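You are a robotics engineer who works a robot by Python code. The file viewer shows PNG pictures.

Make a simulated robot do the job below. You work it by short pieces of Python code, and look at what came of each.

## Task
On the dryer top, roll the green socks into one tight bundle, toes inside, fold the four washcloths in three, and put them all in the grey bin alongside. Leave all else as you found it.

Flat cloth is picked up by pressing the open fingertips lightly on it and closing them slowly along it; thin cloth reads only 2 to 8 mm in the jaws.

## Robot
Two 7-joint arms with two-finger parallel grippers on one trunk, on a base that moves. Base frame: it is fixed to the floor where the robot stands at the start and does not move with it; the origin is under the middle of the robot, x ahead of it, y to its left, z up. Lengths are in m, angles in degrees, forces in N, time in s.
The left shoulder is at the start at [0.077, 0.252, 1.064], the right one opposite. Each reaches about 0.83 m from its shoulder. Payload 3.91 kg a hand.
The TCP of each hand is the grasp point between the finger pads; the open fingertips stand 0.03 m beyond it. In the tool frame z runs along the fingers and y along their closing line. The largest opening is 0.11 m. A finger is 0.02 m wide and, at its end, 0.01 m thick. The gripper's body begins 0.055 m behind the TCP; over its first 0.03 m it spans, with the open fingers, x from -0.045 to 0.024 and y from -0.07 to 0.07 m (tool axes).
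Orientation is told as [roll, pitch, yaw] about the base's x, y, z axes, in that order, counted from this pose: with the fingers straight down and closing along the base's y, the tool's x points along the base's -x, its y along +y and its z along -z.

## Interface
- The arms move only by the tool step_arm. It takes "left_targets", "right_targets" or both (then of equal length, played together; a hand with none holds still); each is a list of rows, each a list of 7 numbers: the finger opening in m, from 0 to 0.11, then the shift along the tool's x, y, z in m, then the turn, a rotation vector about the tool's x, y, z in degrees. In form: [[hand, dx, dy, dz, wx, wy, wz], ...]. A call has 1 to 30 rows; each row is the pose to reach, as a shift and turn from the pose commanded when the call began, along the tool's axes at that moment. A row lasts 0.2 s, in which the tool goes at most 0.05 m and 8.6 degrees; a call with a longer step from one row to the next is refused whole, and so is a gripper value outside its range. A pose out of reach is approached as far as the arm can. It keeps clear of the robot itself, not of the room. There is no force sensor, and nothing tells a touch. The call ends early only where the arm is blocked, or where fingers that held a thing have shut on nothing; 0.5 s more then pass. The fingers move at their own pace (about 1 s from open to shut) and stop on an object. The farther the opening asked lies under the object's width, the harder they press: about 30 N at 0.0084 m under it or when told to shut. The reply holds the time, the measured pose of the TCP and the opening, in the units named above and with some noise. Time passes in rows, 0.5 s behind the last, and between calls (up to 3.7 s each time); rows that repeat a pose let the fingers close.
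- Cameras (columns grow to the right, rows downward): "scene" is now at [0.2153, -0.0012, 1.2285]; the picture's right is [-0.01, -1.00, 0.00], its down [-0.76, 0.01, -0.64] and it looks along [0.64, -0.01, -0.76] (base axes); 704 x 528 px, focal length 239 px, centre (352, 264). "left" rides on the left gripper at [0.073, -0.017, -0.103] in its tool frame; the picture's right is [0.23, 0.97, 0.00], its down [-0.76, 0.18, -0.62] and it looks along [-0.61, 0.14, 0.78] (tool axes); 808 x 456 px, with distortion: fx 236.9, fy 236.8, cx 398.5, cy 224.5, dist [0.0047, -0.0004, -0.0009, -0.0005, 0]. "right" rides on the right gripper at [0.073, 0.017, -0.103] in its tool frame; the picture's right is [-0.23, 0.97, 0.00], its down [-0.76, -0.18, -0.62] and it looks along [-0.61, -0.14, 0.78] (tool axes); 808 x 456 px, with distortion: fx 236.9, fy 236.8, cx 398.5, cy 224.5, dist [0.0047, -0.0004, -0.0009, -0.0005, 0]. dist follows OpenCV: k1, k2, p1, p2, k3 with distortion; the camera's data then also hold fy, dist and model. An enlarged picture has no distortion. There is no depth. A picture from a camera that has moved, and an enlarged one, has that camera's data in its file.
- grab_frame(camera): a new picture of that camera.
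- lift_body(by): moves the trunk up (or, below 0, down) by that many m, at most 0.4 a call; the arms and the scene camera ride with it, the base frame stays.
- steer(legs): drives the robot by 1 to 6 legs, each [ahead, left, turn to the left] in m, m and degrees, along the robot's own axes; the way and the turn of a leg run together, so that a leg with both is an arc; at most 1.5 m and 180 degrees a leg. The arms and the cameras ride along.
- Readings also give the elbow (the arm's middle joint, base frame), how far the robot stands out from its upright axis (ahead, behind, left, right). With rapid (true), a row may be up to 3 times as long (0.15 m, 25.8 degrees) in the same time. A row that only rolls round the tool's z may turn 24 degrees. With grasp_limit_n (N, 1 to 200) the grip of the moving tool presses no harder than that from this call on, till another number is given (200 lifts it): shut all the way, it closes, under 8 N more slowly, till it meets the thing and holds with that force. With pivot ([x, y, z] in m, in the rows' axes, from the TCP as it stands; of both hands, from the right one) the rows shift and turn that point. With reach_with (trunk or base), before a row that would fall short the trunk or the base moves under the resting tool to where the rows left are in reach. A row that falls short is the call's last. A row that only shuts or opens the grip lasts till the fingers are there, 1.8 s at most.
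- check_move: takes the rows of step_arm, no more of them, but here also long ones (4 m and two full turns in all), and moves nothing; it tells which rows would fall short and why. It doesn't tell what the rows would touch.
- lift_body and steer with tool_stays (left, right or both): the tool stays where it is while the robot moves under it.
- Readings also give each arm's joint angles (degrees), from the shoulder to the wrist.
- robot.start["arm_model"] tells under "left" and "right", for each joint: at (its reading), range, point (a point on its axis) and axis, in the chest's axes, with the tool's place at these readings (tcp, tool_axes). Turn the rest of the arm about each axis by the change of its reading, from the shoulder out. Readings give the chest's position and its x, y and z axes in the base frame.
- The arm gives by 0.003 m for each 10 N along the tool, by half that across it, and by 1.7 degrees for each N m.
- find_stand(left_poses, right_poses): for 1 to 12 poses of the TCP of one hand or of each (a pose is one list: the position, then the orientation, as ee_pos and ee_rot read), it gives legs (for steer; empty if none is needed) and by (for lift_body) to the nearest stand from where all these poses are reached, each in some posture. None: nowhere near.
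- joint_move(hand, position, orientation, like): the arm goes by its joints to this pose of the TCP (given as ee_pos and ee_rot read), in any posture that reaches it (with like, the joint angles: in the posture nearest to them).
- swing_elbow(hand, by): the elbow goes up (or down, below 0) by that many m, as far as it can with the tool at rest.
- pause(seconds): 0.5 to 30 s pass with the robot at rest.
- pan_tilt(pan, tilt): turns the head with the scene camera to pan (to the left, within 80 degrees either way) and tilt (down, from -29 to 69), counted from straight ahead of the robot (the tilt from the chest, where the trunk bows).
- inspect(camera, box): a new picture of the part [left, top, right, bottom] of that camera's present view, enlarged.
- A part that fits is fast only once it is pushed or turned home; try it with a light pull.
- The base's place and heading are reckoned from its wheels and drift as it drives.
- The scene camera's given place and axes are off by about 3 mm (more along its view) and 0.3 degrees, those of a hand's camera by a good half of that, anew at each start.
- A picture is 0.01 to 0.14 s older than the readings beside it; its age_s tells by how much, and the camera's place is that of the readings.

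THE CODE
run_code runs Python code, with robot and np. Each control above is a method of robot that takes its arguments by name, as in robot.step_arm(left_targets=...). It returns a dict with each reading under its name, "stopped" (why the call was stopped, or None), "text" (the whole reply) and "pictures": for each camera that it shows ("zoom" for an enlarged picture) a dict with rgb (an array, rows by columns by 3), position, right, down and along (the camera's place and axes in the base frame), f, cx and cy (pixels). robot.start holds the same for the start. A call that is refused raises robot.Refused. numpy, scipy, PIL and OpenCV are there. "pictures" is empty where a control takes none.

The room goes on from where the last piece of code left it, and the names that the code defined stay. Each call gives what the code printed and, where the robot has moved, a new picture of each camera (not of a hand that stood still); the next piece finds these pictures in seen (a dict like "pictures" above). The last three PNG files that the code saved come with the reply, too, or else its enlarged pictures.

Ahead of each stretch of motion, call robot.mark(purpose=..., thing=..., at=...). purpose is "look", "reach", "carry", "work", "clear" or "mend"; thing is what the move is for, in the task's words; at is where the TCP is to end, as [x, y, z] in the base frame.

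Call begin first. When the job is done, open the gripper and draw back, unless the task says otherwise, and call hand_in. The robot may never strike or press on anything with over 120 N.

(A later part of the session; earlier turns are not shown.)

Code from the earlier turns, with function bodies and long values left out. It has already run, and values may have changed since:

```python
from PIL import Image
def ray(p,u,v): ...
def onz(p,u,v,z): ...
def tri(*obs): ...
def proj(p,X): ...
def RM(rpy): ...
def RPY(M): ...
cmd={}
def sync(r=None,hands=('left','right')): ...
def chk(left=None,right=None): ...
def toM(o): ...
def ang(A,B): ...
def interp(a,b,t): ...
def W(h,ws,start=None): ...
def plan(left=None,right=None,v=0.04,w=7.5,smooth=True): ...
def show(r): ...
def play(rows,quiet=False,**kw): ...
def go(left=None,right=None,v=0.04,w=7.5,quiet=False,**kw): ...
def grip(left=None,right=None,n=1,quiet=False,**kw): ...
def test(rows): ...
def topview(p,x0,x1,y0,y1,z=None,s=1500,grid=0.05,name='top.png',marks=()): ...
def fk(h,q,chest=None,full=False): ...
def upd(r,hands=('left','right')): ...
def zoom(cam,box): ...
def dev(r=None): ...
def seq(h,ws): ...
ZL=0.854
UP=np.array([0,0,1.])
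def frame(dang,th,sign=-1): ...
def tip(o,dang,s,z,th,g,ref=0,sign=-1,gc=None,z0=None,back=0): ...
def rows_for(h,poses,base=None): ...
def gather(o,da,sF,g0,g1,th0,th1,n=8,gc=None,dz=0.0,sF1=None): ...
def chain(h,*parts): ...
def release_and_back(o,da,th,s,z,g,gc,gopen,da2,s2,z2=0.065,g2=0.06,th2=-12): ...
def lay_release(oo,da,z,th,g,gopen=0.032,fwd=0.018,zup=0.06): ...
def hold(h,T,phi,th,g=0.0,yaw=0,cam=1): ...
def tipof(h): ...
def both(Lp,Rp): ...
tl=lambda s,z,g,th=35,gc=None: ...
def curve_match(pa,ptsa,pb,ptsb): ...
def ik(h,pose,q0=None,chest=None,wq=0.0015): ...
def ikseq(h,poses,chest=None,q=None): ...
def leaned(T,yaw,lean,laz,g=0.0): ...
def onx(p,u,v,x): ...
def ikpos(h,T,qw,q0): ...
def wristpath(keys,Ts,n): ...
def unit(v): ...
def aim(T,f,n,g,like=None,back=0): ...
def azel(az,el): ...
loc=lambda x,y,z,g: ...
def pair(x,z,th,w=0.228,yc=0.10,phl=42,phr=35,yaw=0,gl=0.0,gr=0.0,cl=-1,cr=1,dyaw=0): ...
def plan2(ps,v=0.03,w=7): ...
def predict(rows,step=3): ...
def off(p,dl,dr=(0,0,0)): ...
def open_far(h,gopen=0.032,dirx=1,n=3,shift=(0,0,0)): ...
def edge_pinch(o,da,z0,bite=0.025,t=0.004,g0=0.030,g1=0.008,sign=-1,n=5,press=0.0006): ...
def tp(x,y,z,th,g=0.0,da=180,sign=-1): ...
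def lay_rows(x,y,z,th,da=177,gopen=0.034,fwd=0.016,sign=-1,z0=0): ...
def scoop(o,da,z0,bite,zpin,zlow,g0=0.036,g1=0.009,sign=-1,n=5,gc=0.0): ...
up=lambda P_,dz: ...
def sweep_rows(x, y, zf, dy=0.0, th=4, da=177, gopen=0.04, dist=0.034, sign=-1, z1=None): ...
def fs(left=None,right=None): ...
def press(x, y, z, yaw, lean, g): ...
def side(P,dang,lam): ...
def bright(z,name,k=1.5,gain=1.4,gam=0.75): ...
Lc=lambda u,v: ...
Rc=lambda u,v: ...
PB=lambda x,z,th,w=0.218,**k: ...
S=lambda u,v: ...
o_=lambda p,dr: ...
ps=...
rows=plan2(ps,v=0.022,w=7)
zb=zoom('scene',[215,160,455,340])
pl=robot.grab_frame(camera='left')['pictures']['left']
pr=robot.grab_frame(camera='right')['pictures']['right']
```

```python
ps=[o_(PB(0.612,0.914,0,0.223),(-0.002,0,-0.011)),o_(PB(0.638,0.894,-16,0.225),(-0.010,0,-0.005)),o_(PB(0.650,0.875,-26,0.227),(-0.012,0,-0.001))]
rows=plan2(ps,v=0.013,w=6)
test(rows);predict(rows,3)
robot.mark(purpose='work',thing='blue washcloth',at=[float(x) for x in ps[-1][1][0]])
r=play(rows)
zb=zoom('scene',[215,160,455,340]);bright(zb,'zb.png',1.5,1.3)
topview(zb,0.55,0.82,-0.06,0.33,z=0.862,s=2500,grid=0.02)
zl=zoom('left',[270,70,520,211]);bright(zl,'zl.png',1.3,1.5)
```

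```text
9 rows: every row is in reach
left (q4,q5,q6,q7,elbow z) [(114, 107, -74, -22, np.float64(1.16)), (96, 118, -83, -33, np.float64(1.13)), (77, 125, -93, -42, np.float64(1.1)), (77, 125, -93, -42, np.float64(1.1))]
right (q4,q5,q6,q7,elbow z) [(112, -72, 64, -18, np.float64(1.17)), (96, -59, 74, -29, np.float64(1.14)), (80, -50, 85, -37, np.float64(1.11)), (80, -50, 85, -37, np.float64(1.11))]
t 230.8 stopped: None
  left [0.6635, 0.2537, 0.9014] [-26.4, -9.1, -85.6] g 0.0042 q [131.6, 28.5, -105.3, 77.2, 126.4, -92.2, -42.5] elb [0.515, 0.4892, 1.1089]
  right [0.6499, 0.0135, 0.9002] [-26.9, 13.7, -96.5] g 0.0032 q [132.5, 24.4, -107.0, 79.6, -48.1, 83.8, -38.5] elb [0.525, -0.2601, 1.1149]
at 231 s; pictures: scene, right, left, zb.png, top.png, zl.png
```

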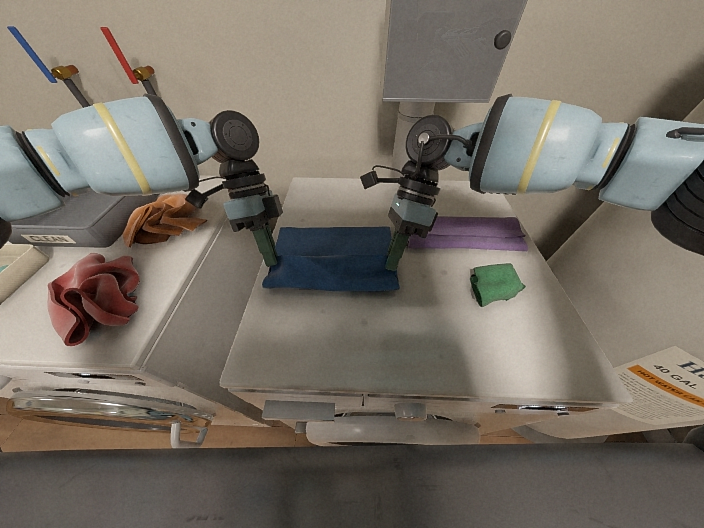

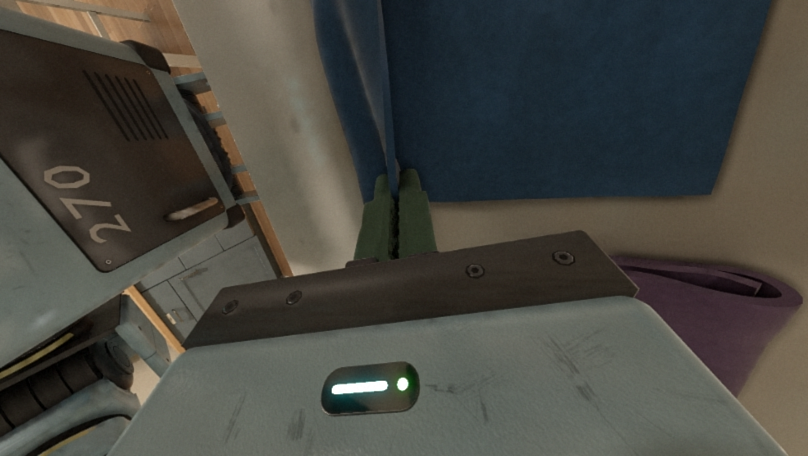

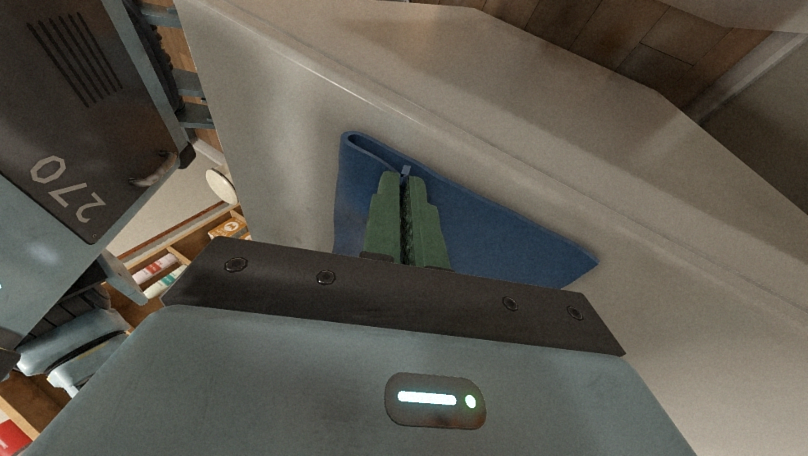

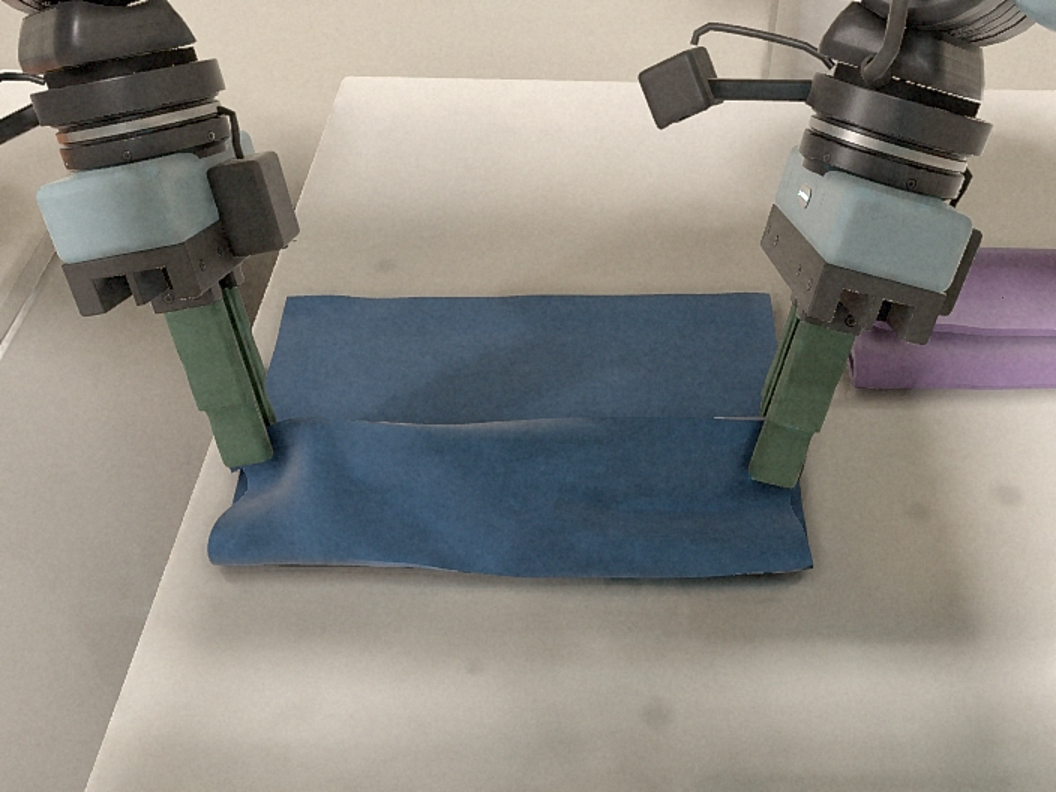

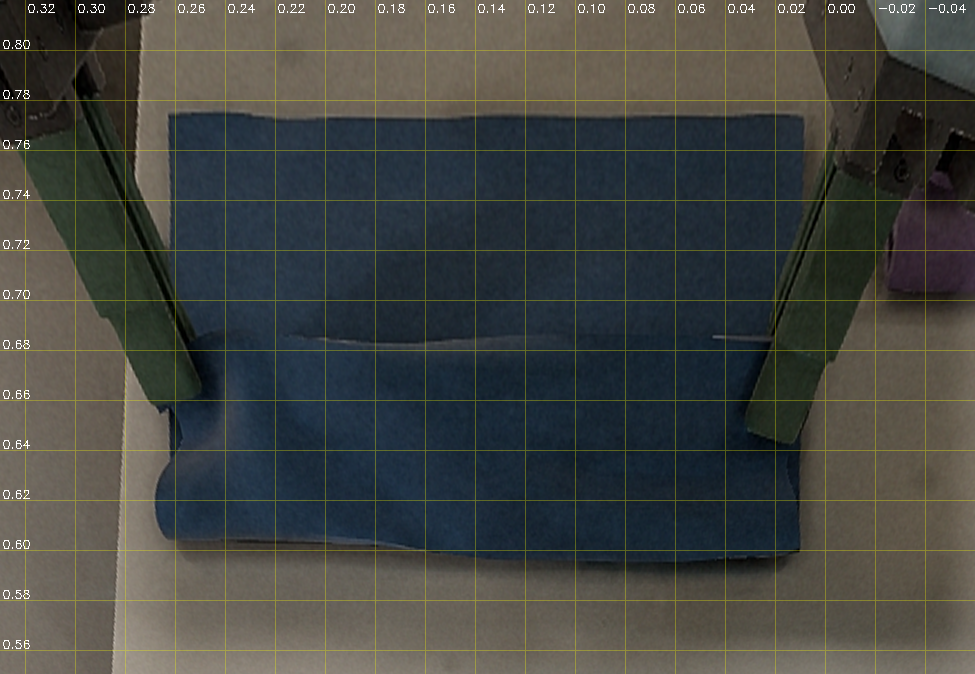

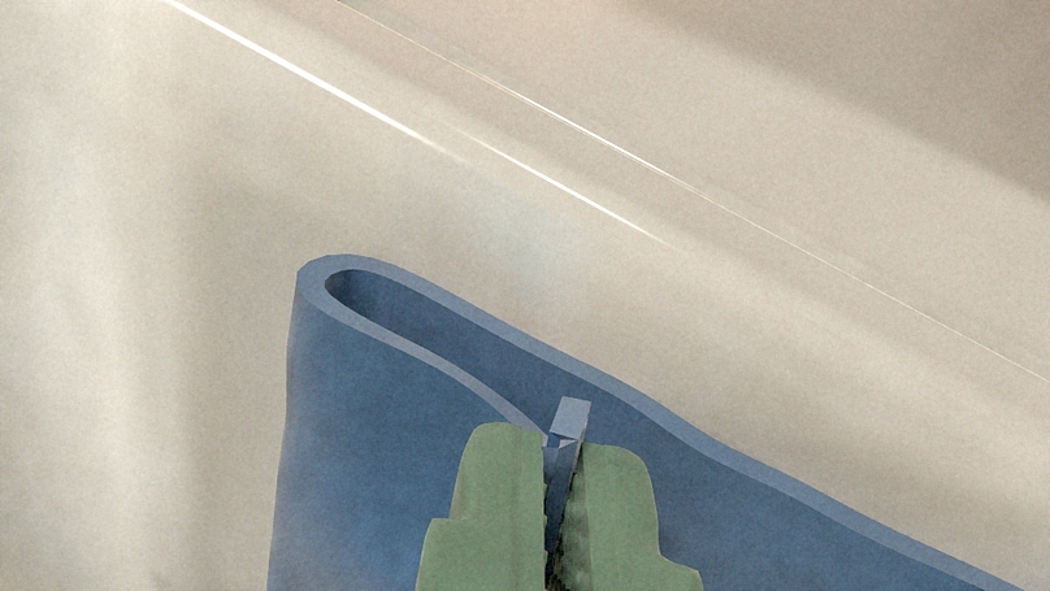

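```python
def rel(h,pre):
    op=open_far(h,0.034,1,3)
    b=op[-1]
    return chain(h,op+[(b[0]+np.array([0.008,0,0.001]),b[1],0.036)],([(b[0]+np.array([0.025,0,0.022]),b[1],0.04),pre],0.02,6))[h]
oL=np.array([0.780,0.249]);oR=np.array([0.780,0.024])
preL=side(tip(oL,180,0.030,0.035,-4,0.042,1,sign=-1,z0=ZL),180,-3)
preR=side(tip(oR,180,0.030,0.035,-4,0.042,1,sign=-1,z0=0.8545),180,5)
print(RPY(preL[1]),RPY(preR[1]),preR[1][:,2])
rows=both(rel('left',preL),rel('right',preR))
test(rows);predict(rows,3)
robot.mark(purpose='reach',thing='blue washcloth',at=[float(x) for x in preR[0]])
r=play(rows)
zb=zoom('scene',[215,160,455,340]);bright(zb,'zb.png',1.5,1.3)
topview(zb,0.55,0.82,-0.06,0.33,z=0.862,s=2500,grid=0.02)
```

```text
[ -4.  -3. -90.] [ -4.   5. -90.] [-0.0698  0.0869 -0.9938]
10 rows: every row is in reach
left (q4,q5,q6,q7,elbow z) [(73, 127, -94, -44, np.float64(1.11)), (63, 126, -98, -49, np.float64(1.12)), (61, 116, -89, -51, np.float64(1.13)), (61, 112, -85, -51, np.float64(1.13))]
right (q4,q5,q6,q7,elbow z) [(75, -48, 86, -40, np.float64(1.12)), (65, -48, 90, -44, np.float64(1.12)), (58, -58, 85, -48, np.float64(1.13)), (55, -61, 83, -49, np.float64(1.13))]
t 233.2 stopped: None
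  left [0.774, 0.2509, 0.9174] [-3.9, -2.8, -90.0] g 0.0412 q [135.1, 18.0, -108.7, 60.3, 112.8, -85.1, -51.5] elb [0.531, 0.4309, 1.1299]
  right [0.7725, 0.021, 0.9188] [-4.0, 4.9, -89.9] g 0.0416 q [135.2, 10.1, -109.7, 55.5, -63.1, 83.3, -49.0] elb [0.5391, -0.179, 1.1319]
at 233 s; pictures: scene, right, left, zb.png, top.png
```

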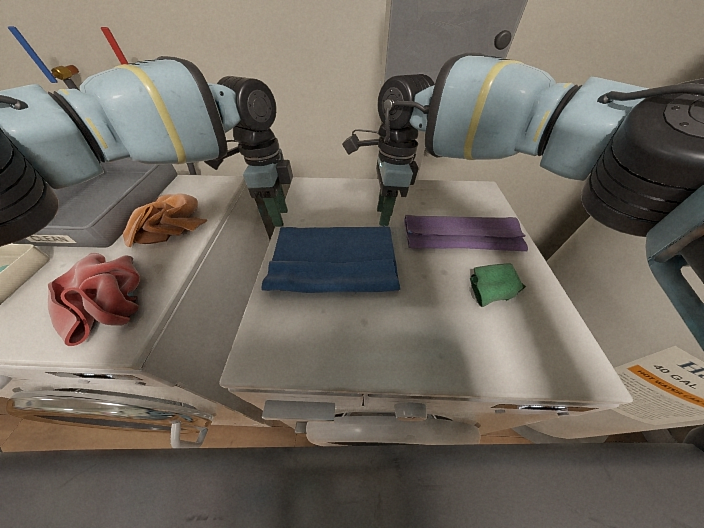

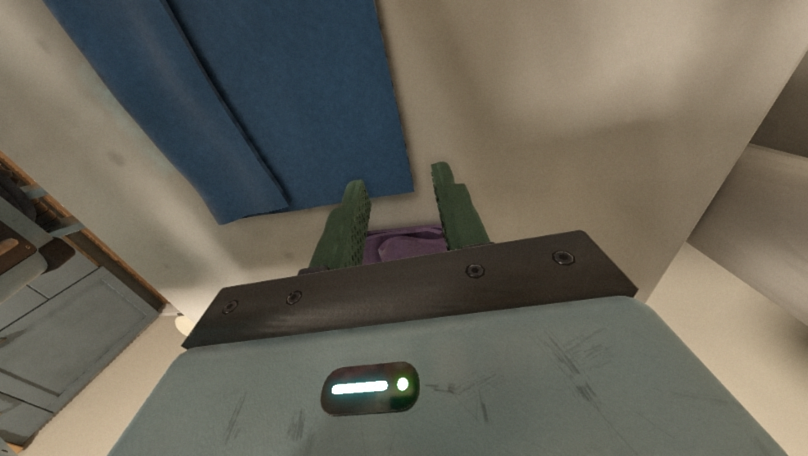

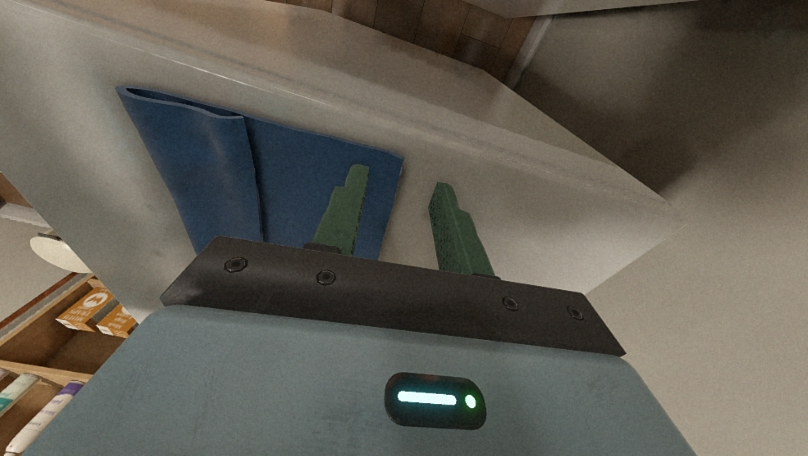

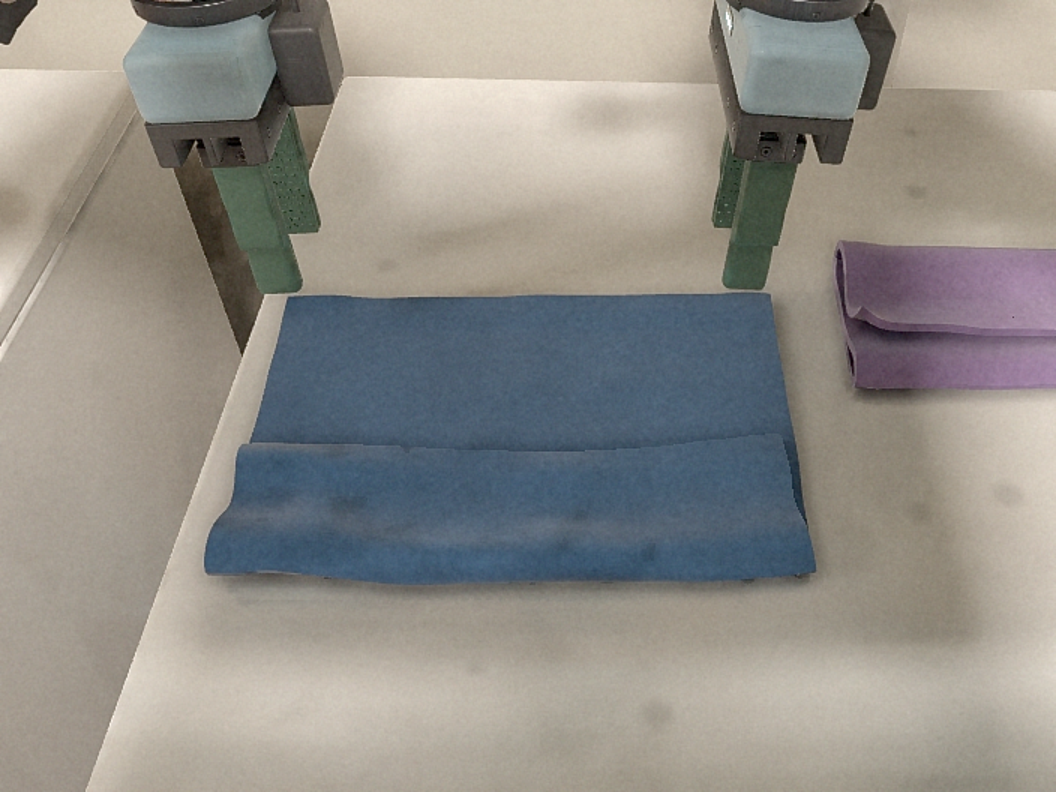

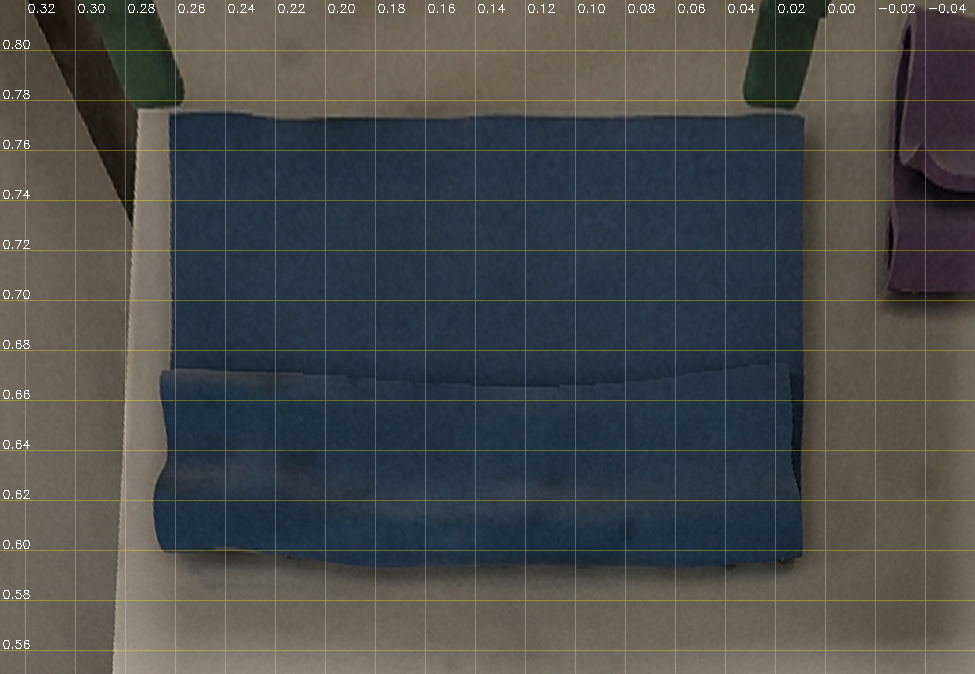

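```python
pl=robot.grab_frame(camera='left')['pictures']['left'];pr=robot.grab_frame(camera='right')['pictures']['right']
cl=onz(pl,402,158.5,0.859);cr=onz(pr,413,191.5,0.859)
print(cl,onz(pl,380,255,0.859),cr,onz(pr,380,20,0.859))
print('flap',onz(pl,245,117,0.864),onz(pr,288,209,0.864),'fold',onz(pl,117,88,0.862),onz(pr,220,224,0.862))
oL=np.array([cl[0],cl[1]-0.014]);oR=np.array([cr[0],cr[1]+0.014])
scL=[side(P,180,-2) for P in scoop(oL,180,0.8555,0.030,0.0022,0.0003,g0=0.042,g1=0.009,sign=-1,n=6)]
scR=[side(P,180,2) for P in scoop(oR,180,0.8550,0.030,0.0022,0.0003,g0=0.042,g1=0.009,sign=-1,n=6)]
rows=plan(left=[up(scL[0],0.008),scL[0]],right=[up(scR[0],0.008),scR[0]],v=[0.015,0.006])
test({'left':rows['left']+scL,'right':rows['right']+scR})
r=play(rows);print(dev())
zl=zoom('left',[290,110,510,235]);zr=zoom('right',[290,110,510,235])
bright({'rgb':np.vstack([zl['rgb'],zr['rgb']])},'h.png',1.2,1.6)
```

```text
[0.7713 0.2549 0.859 ] [0.7739 0.1503 0.859 ] [0.7746 0.0037 0.859 ] [0.7761 0.1074 0.859 ]
flap [0.6671 0.2584 0.864 ] [0.6695 0.0086 0.864 ] fold [0.5882 0.255  0.862 ] [0.5957 0.0037 0.862 ]
12 rows: every row is in reach
t 234.9 stopped: None
  left [0.7639, 0.242, 0.8876] [-2.1, -2.1, -90.1] g 0.0412 q [133.6, 19.1, -110.1, 66.2, 109.9, -80.0, -47.1] elb [0.531, 0.4378, 1.122]
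  right [0.7668, 0.0157, 0.8867] [-2.4, 2.2, -89.9] g 0.0416 q [134.8, 10.8, -114.2, 60.2, -64.5, 78.3, -46.3] elb [0.539, -0.1841, 1.1292]
{'left': [0.0005, 0.0, 0.0004], 'right': [0.0001, -0.001, -0.0]}
at 235 s; pictures: scene, right, left, h.png
```

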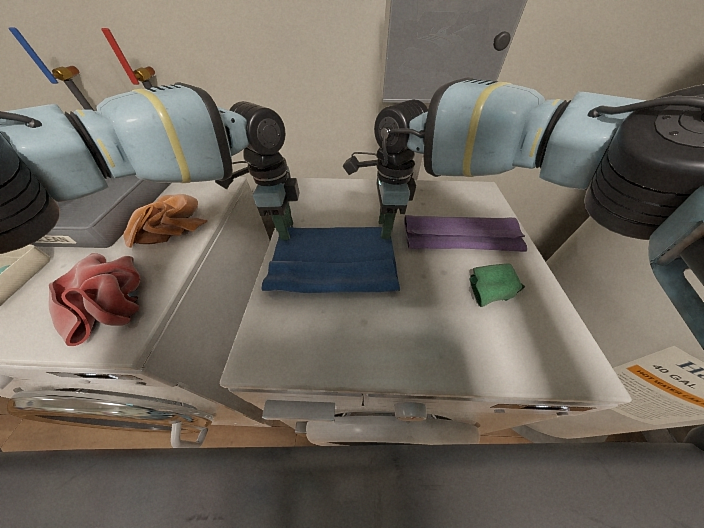

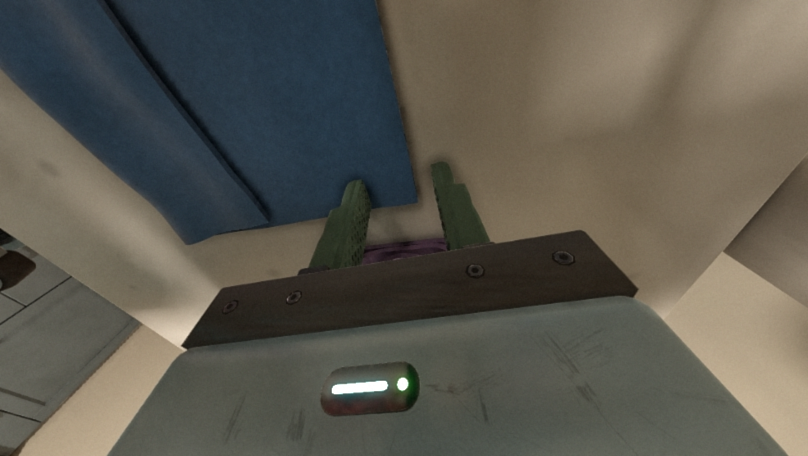

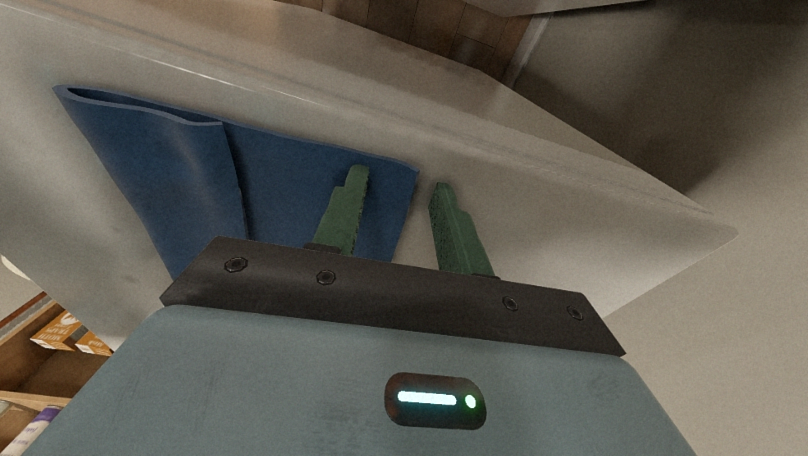

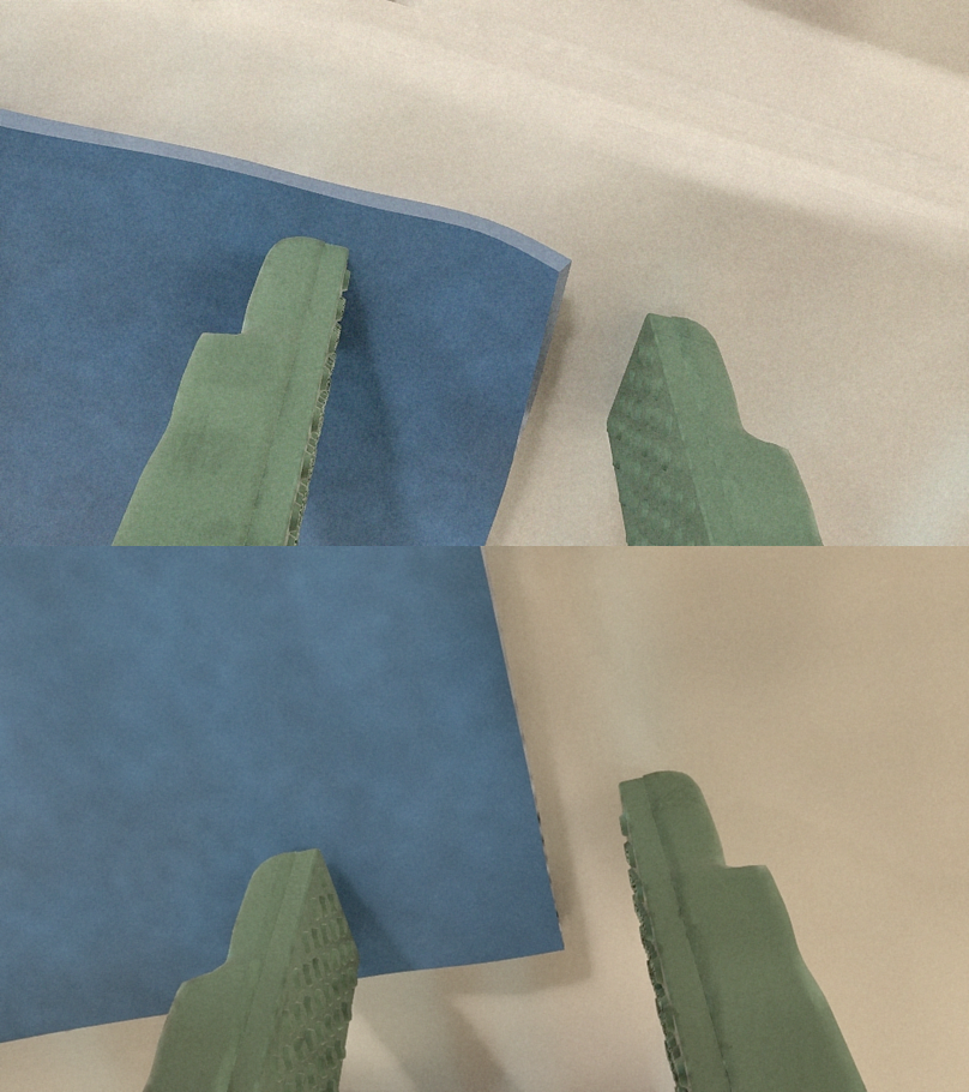

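```python
scL=[up(P,-0.0020) for P in scL];scR=[up(P,-0.0021) for P in scR]
r=play({'left':scL[:1],'right':scR[:1]},quiet=True);d=dev();print(d)
if d['left'][2]>0.0009 and d['right'][2]>0.0009:
    r=play({'left':scL[1:],'right':scR[1:]},grasp_limit_n=20);print(dev())
zl=zoom('left',[330,130,470,209]);zr=zoom('right',[330,140,470,219])
bright({'rgb':np.vstack([zl['rgb'],zr['rgb']])},'h.png',1.2,1.6)
zb=zoom('scene',[260,175,410,288]);bright(zb,'zb.png',1.7,1.5)
```

```text
{'left': [0.0005, 0.0, 0.002], 'right': [-0.0002, -0.0007, 0.0009]}
at 236 s; pictures: scene, h.png, zb.png
```

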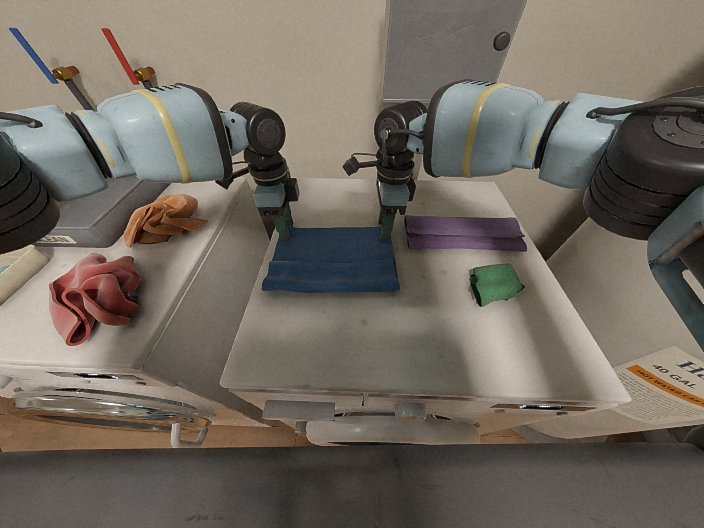

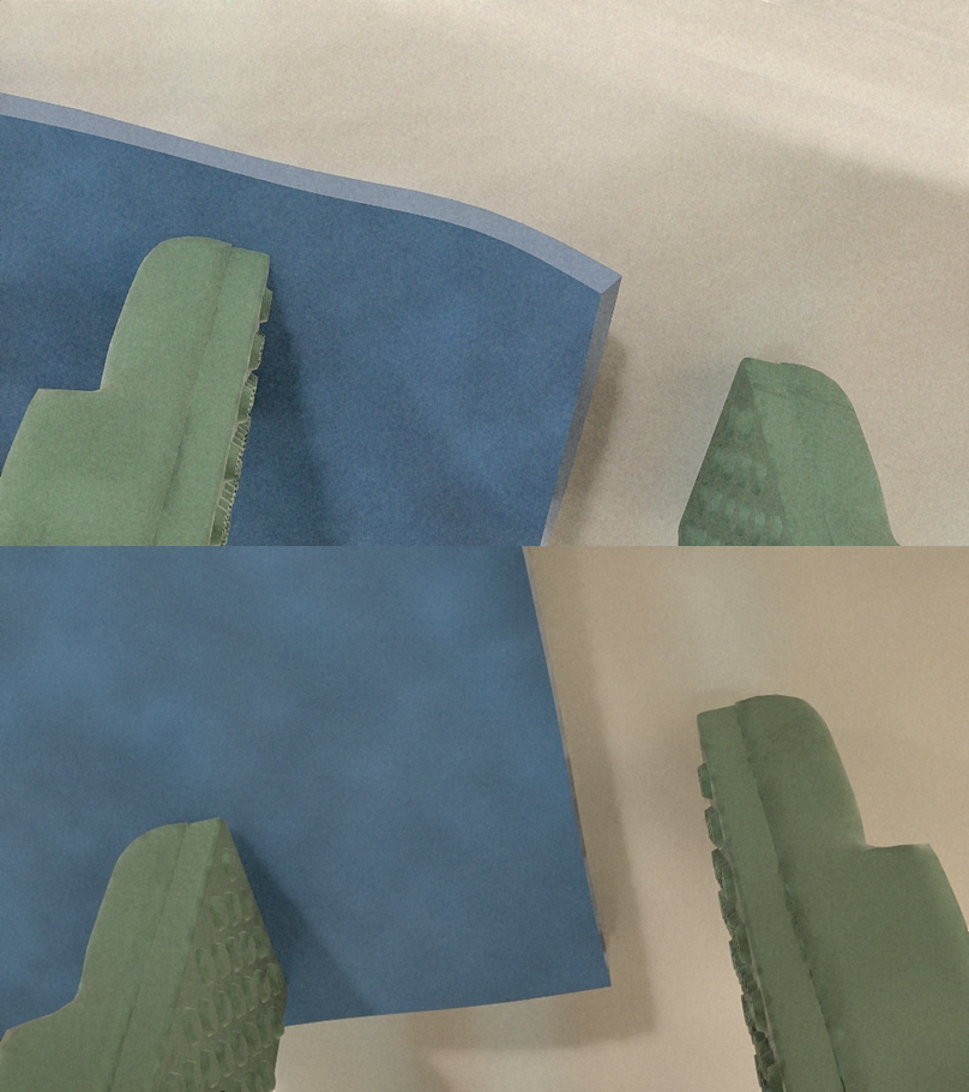

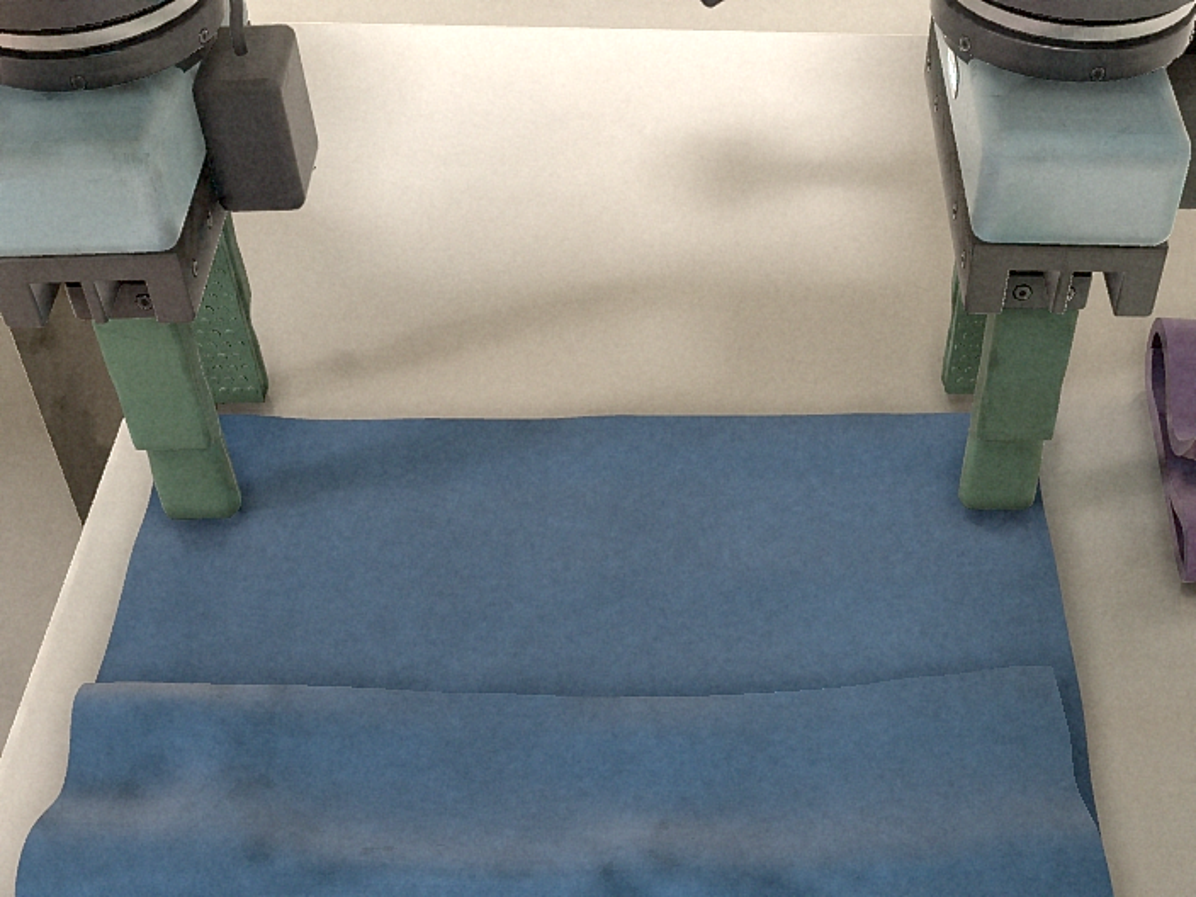

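```python
scR=[up(P,-0.0009) for P in scR]
r=play({'left':scL[1:],'right':scR[1:]},grasp_limit_n=20);print(dev())
zl=zoom('left',[330,130,470,209]);zr=zoom('right',[330,140,470,219])
bright({'rgb':np.vstack([zl['rgb'],zr['rgb']])},'h.png',1.2,1.6)
zb=zoom('scene',[260,175,410,288]);bright(zb,'zb.png',1.7,1.5)
```

```text
!! [] clock: 238.4
left_ee_pos: [0.7495, 0.2422, 0.8882]
left_ee_rot: [-5.9, -2.1, -89.8]
left_grip_width: 0.0084
left_joint angles: [133.3, 19.6, -109.3, 67.0, 111.7, -83.1, -46.6]
left_elbow: [0.5309, 0.4401, 1.1211]
right_ee_pos: [0.7526, 0.0158, 0.8858]
right_ee_rot: [-5.9, 2.1, -90.0]
right_grip_width: 0.0084
right_joint angles: [134.5, 11.2, -113.7, 61.2, -62.8, 80.8, -45.9]
right_elbow: [0.539, -0.1858, 1.1269]
left joints allow a turn about the tool's z of: [120.0, -230.0]
right joints allow a turn about the tool's z of: [230.0, -130.0]
trunk travel left (down, up): [-0.33, 0.184]
robot x, y, heading: [0.1364, 0.1017, 0.2]
stands out: [0.69, 0.31, 0.42, 0.37]
chest position: [0.1953, 0.1028, 1.0776]
chest axes: [[0.8485, 0.0014, -0.5292], [-0.0017, 1.0, 0.0], [0.5292, 0.0008, 0.8485]]
head pan, tilt: [-0.9, 49.9]
stopped in row 6 (left hand): the held thing left the tool; the commanded pose is now the measured one
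Traceback (most recent call last):
  File "code134", line 3, in <module>
    r=play({'left':scL[1:],'right':scR[1:]},grasp_limit_n=20);print(dev())
  File "code4", line 47, in play
    print('!!',bad,r['text']);sync(r,rows.keys());raise RuntimeError('stopped')
                                                  ^^^^^^^^^^^^^^^^^^^^^^^^^^^^^
RuntimeError: stopped
at 238 s; pictures: scene, right, left
```

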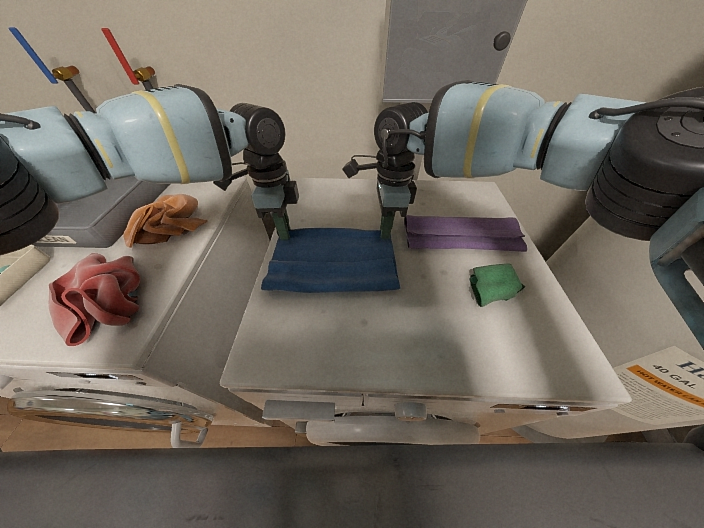

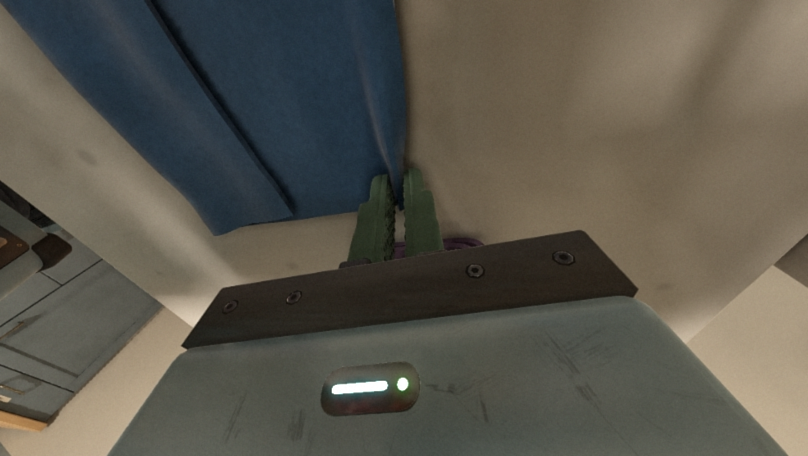

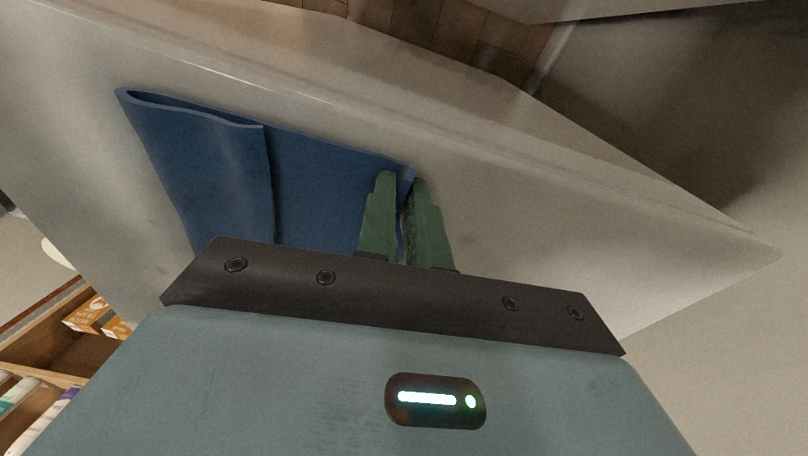

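```python
r=play({'left':[(cmd['left'][0]-UP*0.001,cmd['left'][1],0.0)],'right':[(cmd['right'][0]-UP*0.001,cmd['right'][1],0.0)]},grasp_limit_n=20);print(dev())
zl=zoom('left',[330,130,470,209]);zr=zoom('right',[330,140,470,219])
bright({'rgb':np.vstack([zl['rgb'],zr['rgb']])},'h.png',1.2,1.6)
zb=zoom('scene',[260,175,410,288]);bright(zb,'zb.png',1.7,1.5)
```

```text
t 239.3 stopped: None
  left [0.7495, 0.242, 0.8882] [-5.8, -2.1, -89.8] g 0.0032 q [133.2, 19.5, -109.3, 66.9, 111.6, -83.1, -46.6] elb [0.5311, 0.4399, 1.1201]
  right [0.7524, 0.016, 0.8854] [-5.9, 2.1, -90.0] g 0.0044 q [134.4, 11.2, -113.7, 61.2, -62.9, 80.8, -45.9] elb [0.54, -0.1857, 1.127]
{'left': [0.0, -0.0002, 0.001], 'right': [-0.0002, 0.0002, 0.0006]}
at 239 s; pictures: scene, right, left, h.png, zb.png
```

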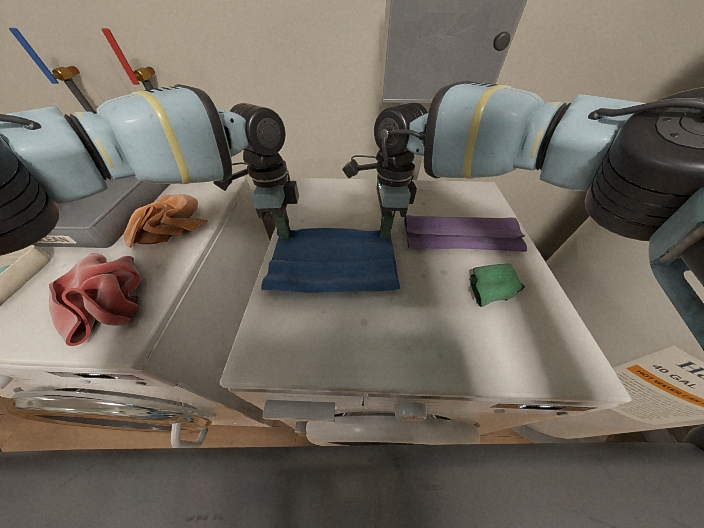

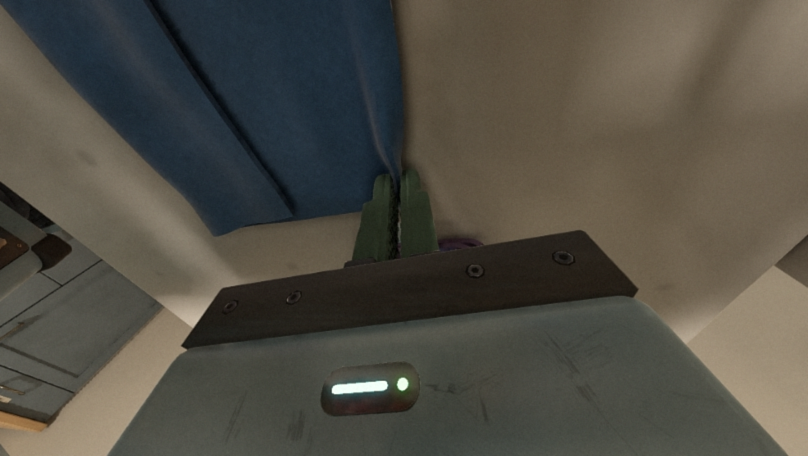

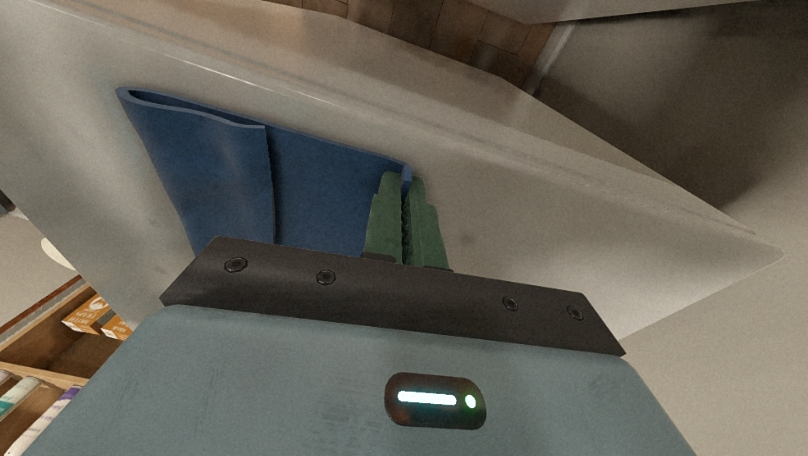

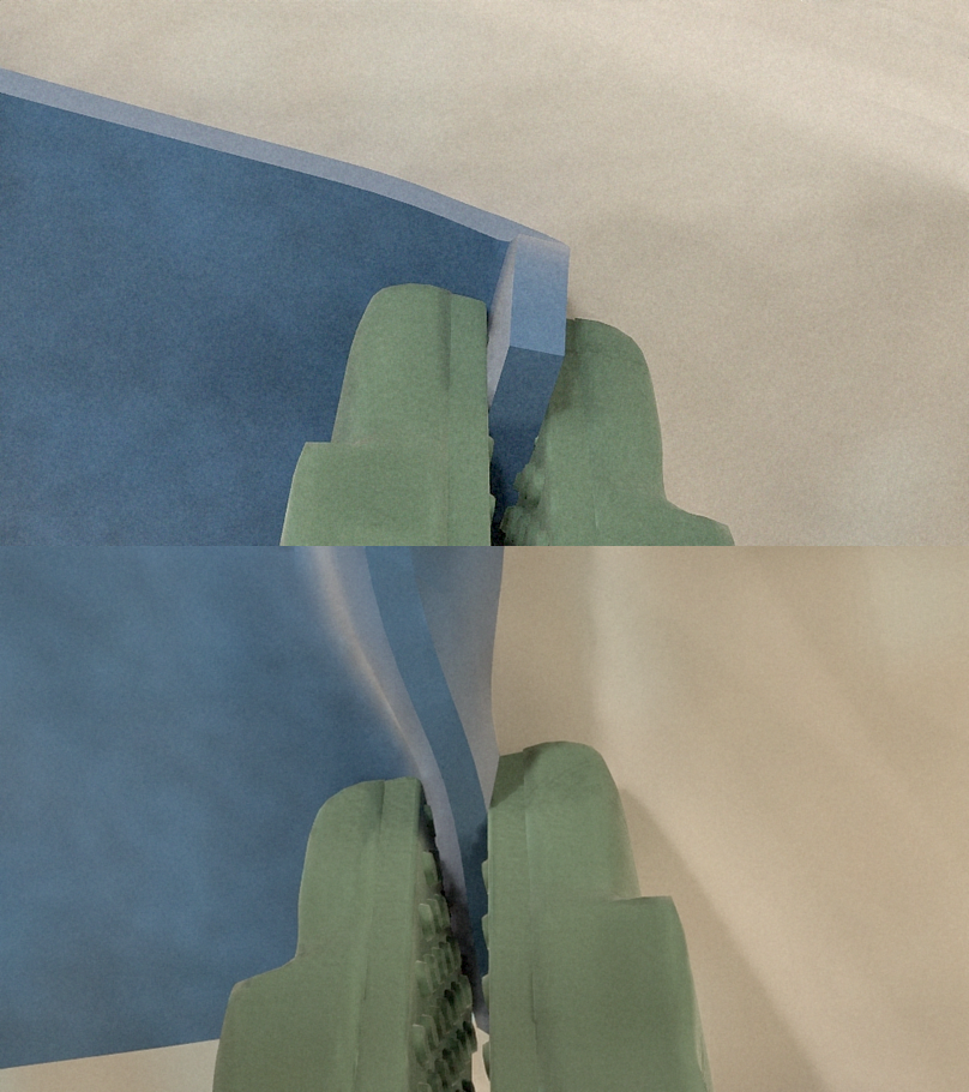

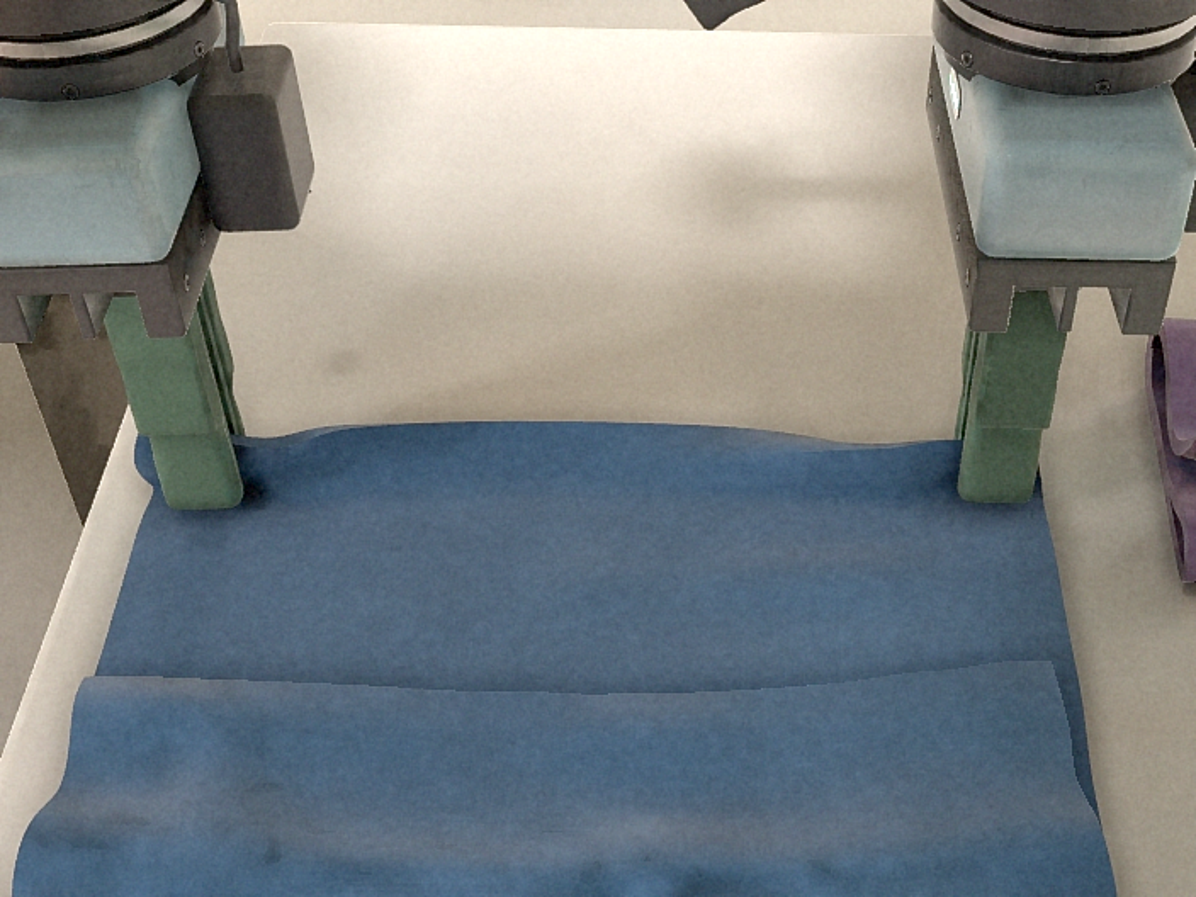

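```python
yl=tipof('left')[1];yr=tipof('right')[1];print(tipof('left'),tipof('right'))
path=[(0.740,0.888,-2),(0.708,0.917,6),(0.670,0.924,14),(0.637,0.907,24),(0.617,0.881,30)]
rows=plan(left=[tp(x-0.002,yl,z+0.001,th) for x,z,th in path],right=[tp(x+0.001,yr,z,th) for x,z,th in path],v=0.016,w=6)
test(rows);predict(rows,3)
robot.mark(purpose='work',thing='blue washcloth',at=[float(x) for x in rows['right'][-1][0]])
r=play(rows)
zb=zoom('scene',[215,160,455,340]);bright(zb,'zb.png',1.5,1.3)
topview(zb,0.55,0.82,-0.06,0.33,z=0.864,s=2500,grid=0.02)
zl=zoom('left',[290,70,540,211]);bright(zl,'zl.png',1.3,1.5)
```

```text
[0.7464 0.2411 0.8574] [0.7495 0.0169 0.855 ]
13 rows: every row is in reach
left (q4,q5,q6,q7,elbow z) [(79, 108, -81, -39, np.float64(1.15)), (96, 102, -77, -27, np.float64(1.18)), (114, 90, -73, -12, np.float64(1.19)), (129, 73, -73, 5, np.float64(1.17)), (132, 67, -74, 10, np.float64(1.17))]
right (q4,q5,q6,q7,elbow z) [(74, -66, 78, -38, np.float64(1.17)), (92, -73, 72, -25, np.float64(1.2)), (110, -85, 67, -8, np.float64(1.22)), (124, -103, 66, 11, np.float64(1.21)), (127, -109, 67, 17, np.float64(1.21))]
t 242.4 stopped: None
  left [0.6002, 0.2414, 0.9069] [29.9, 0.0, -90.0] g 0.003 q [148.9, 35.6, -117.5, 132.3, 67.5, -70.5, 11.2] elb [0.473, 0.5272, 1.1841]
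  right [0.6033, 0.0178, 0.9068] [29.9, 0.1, -90.1] g 0.0042 q [149.3, 24.7, -116.7, 127.2, -109.5, 69.7, 16.8] elb [0.4979, -0.264, 1.1991]
at 242 s; pictures: scene, right, left, zb.png, top.png, zl.png
```

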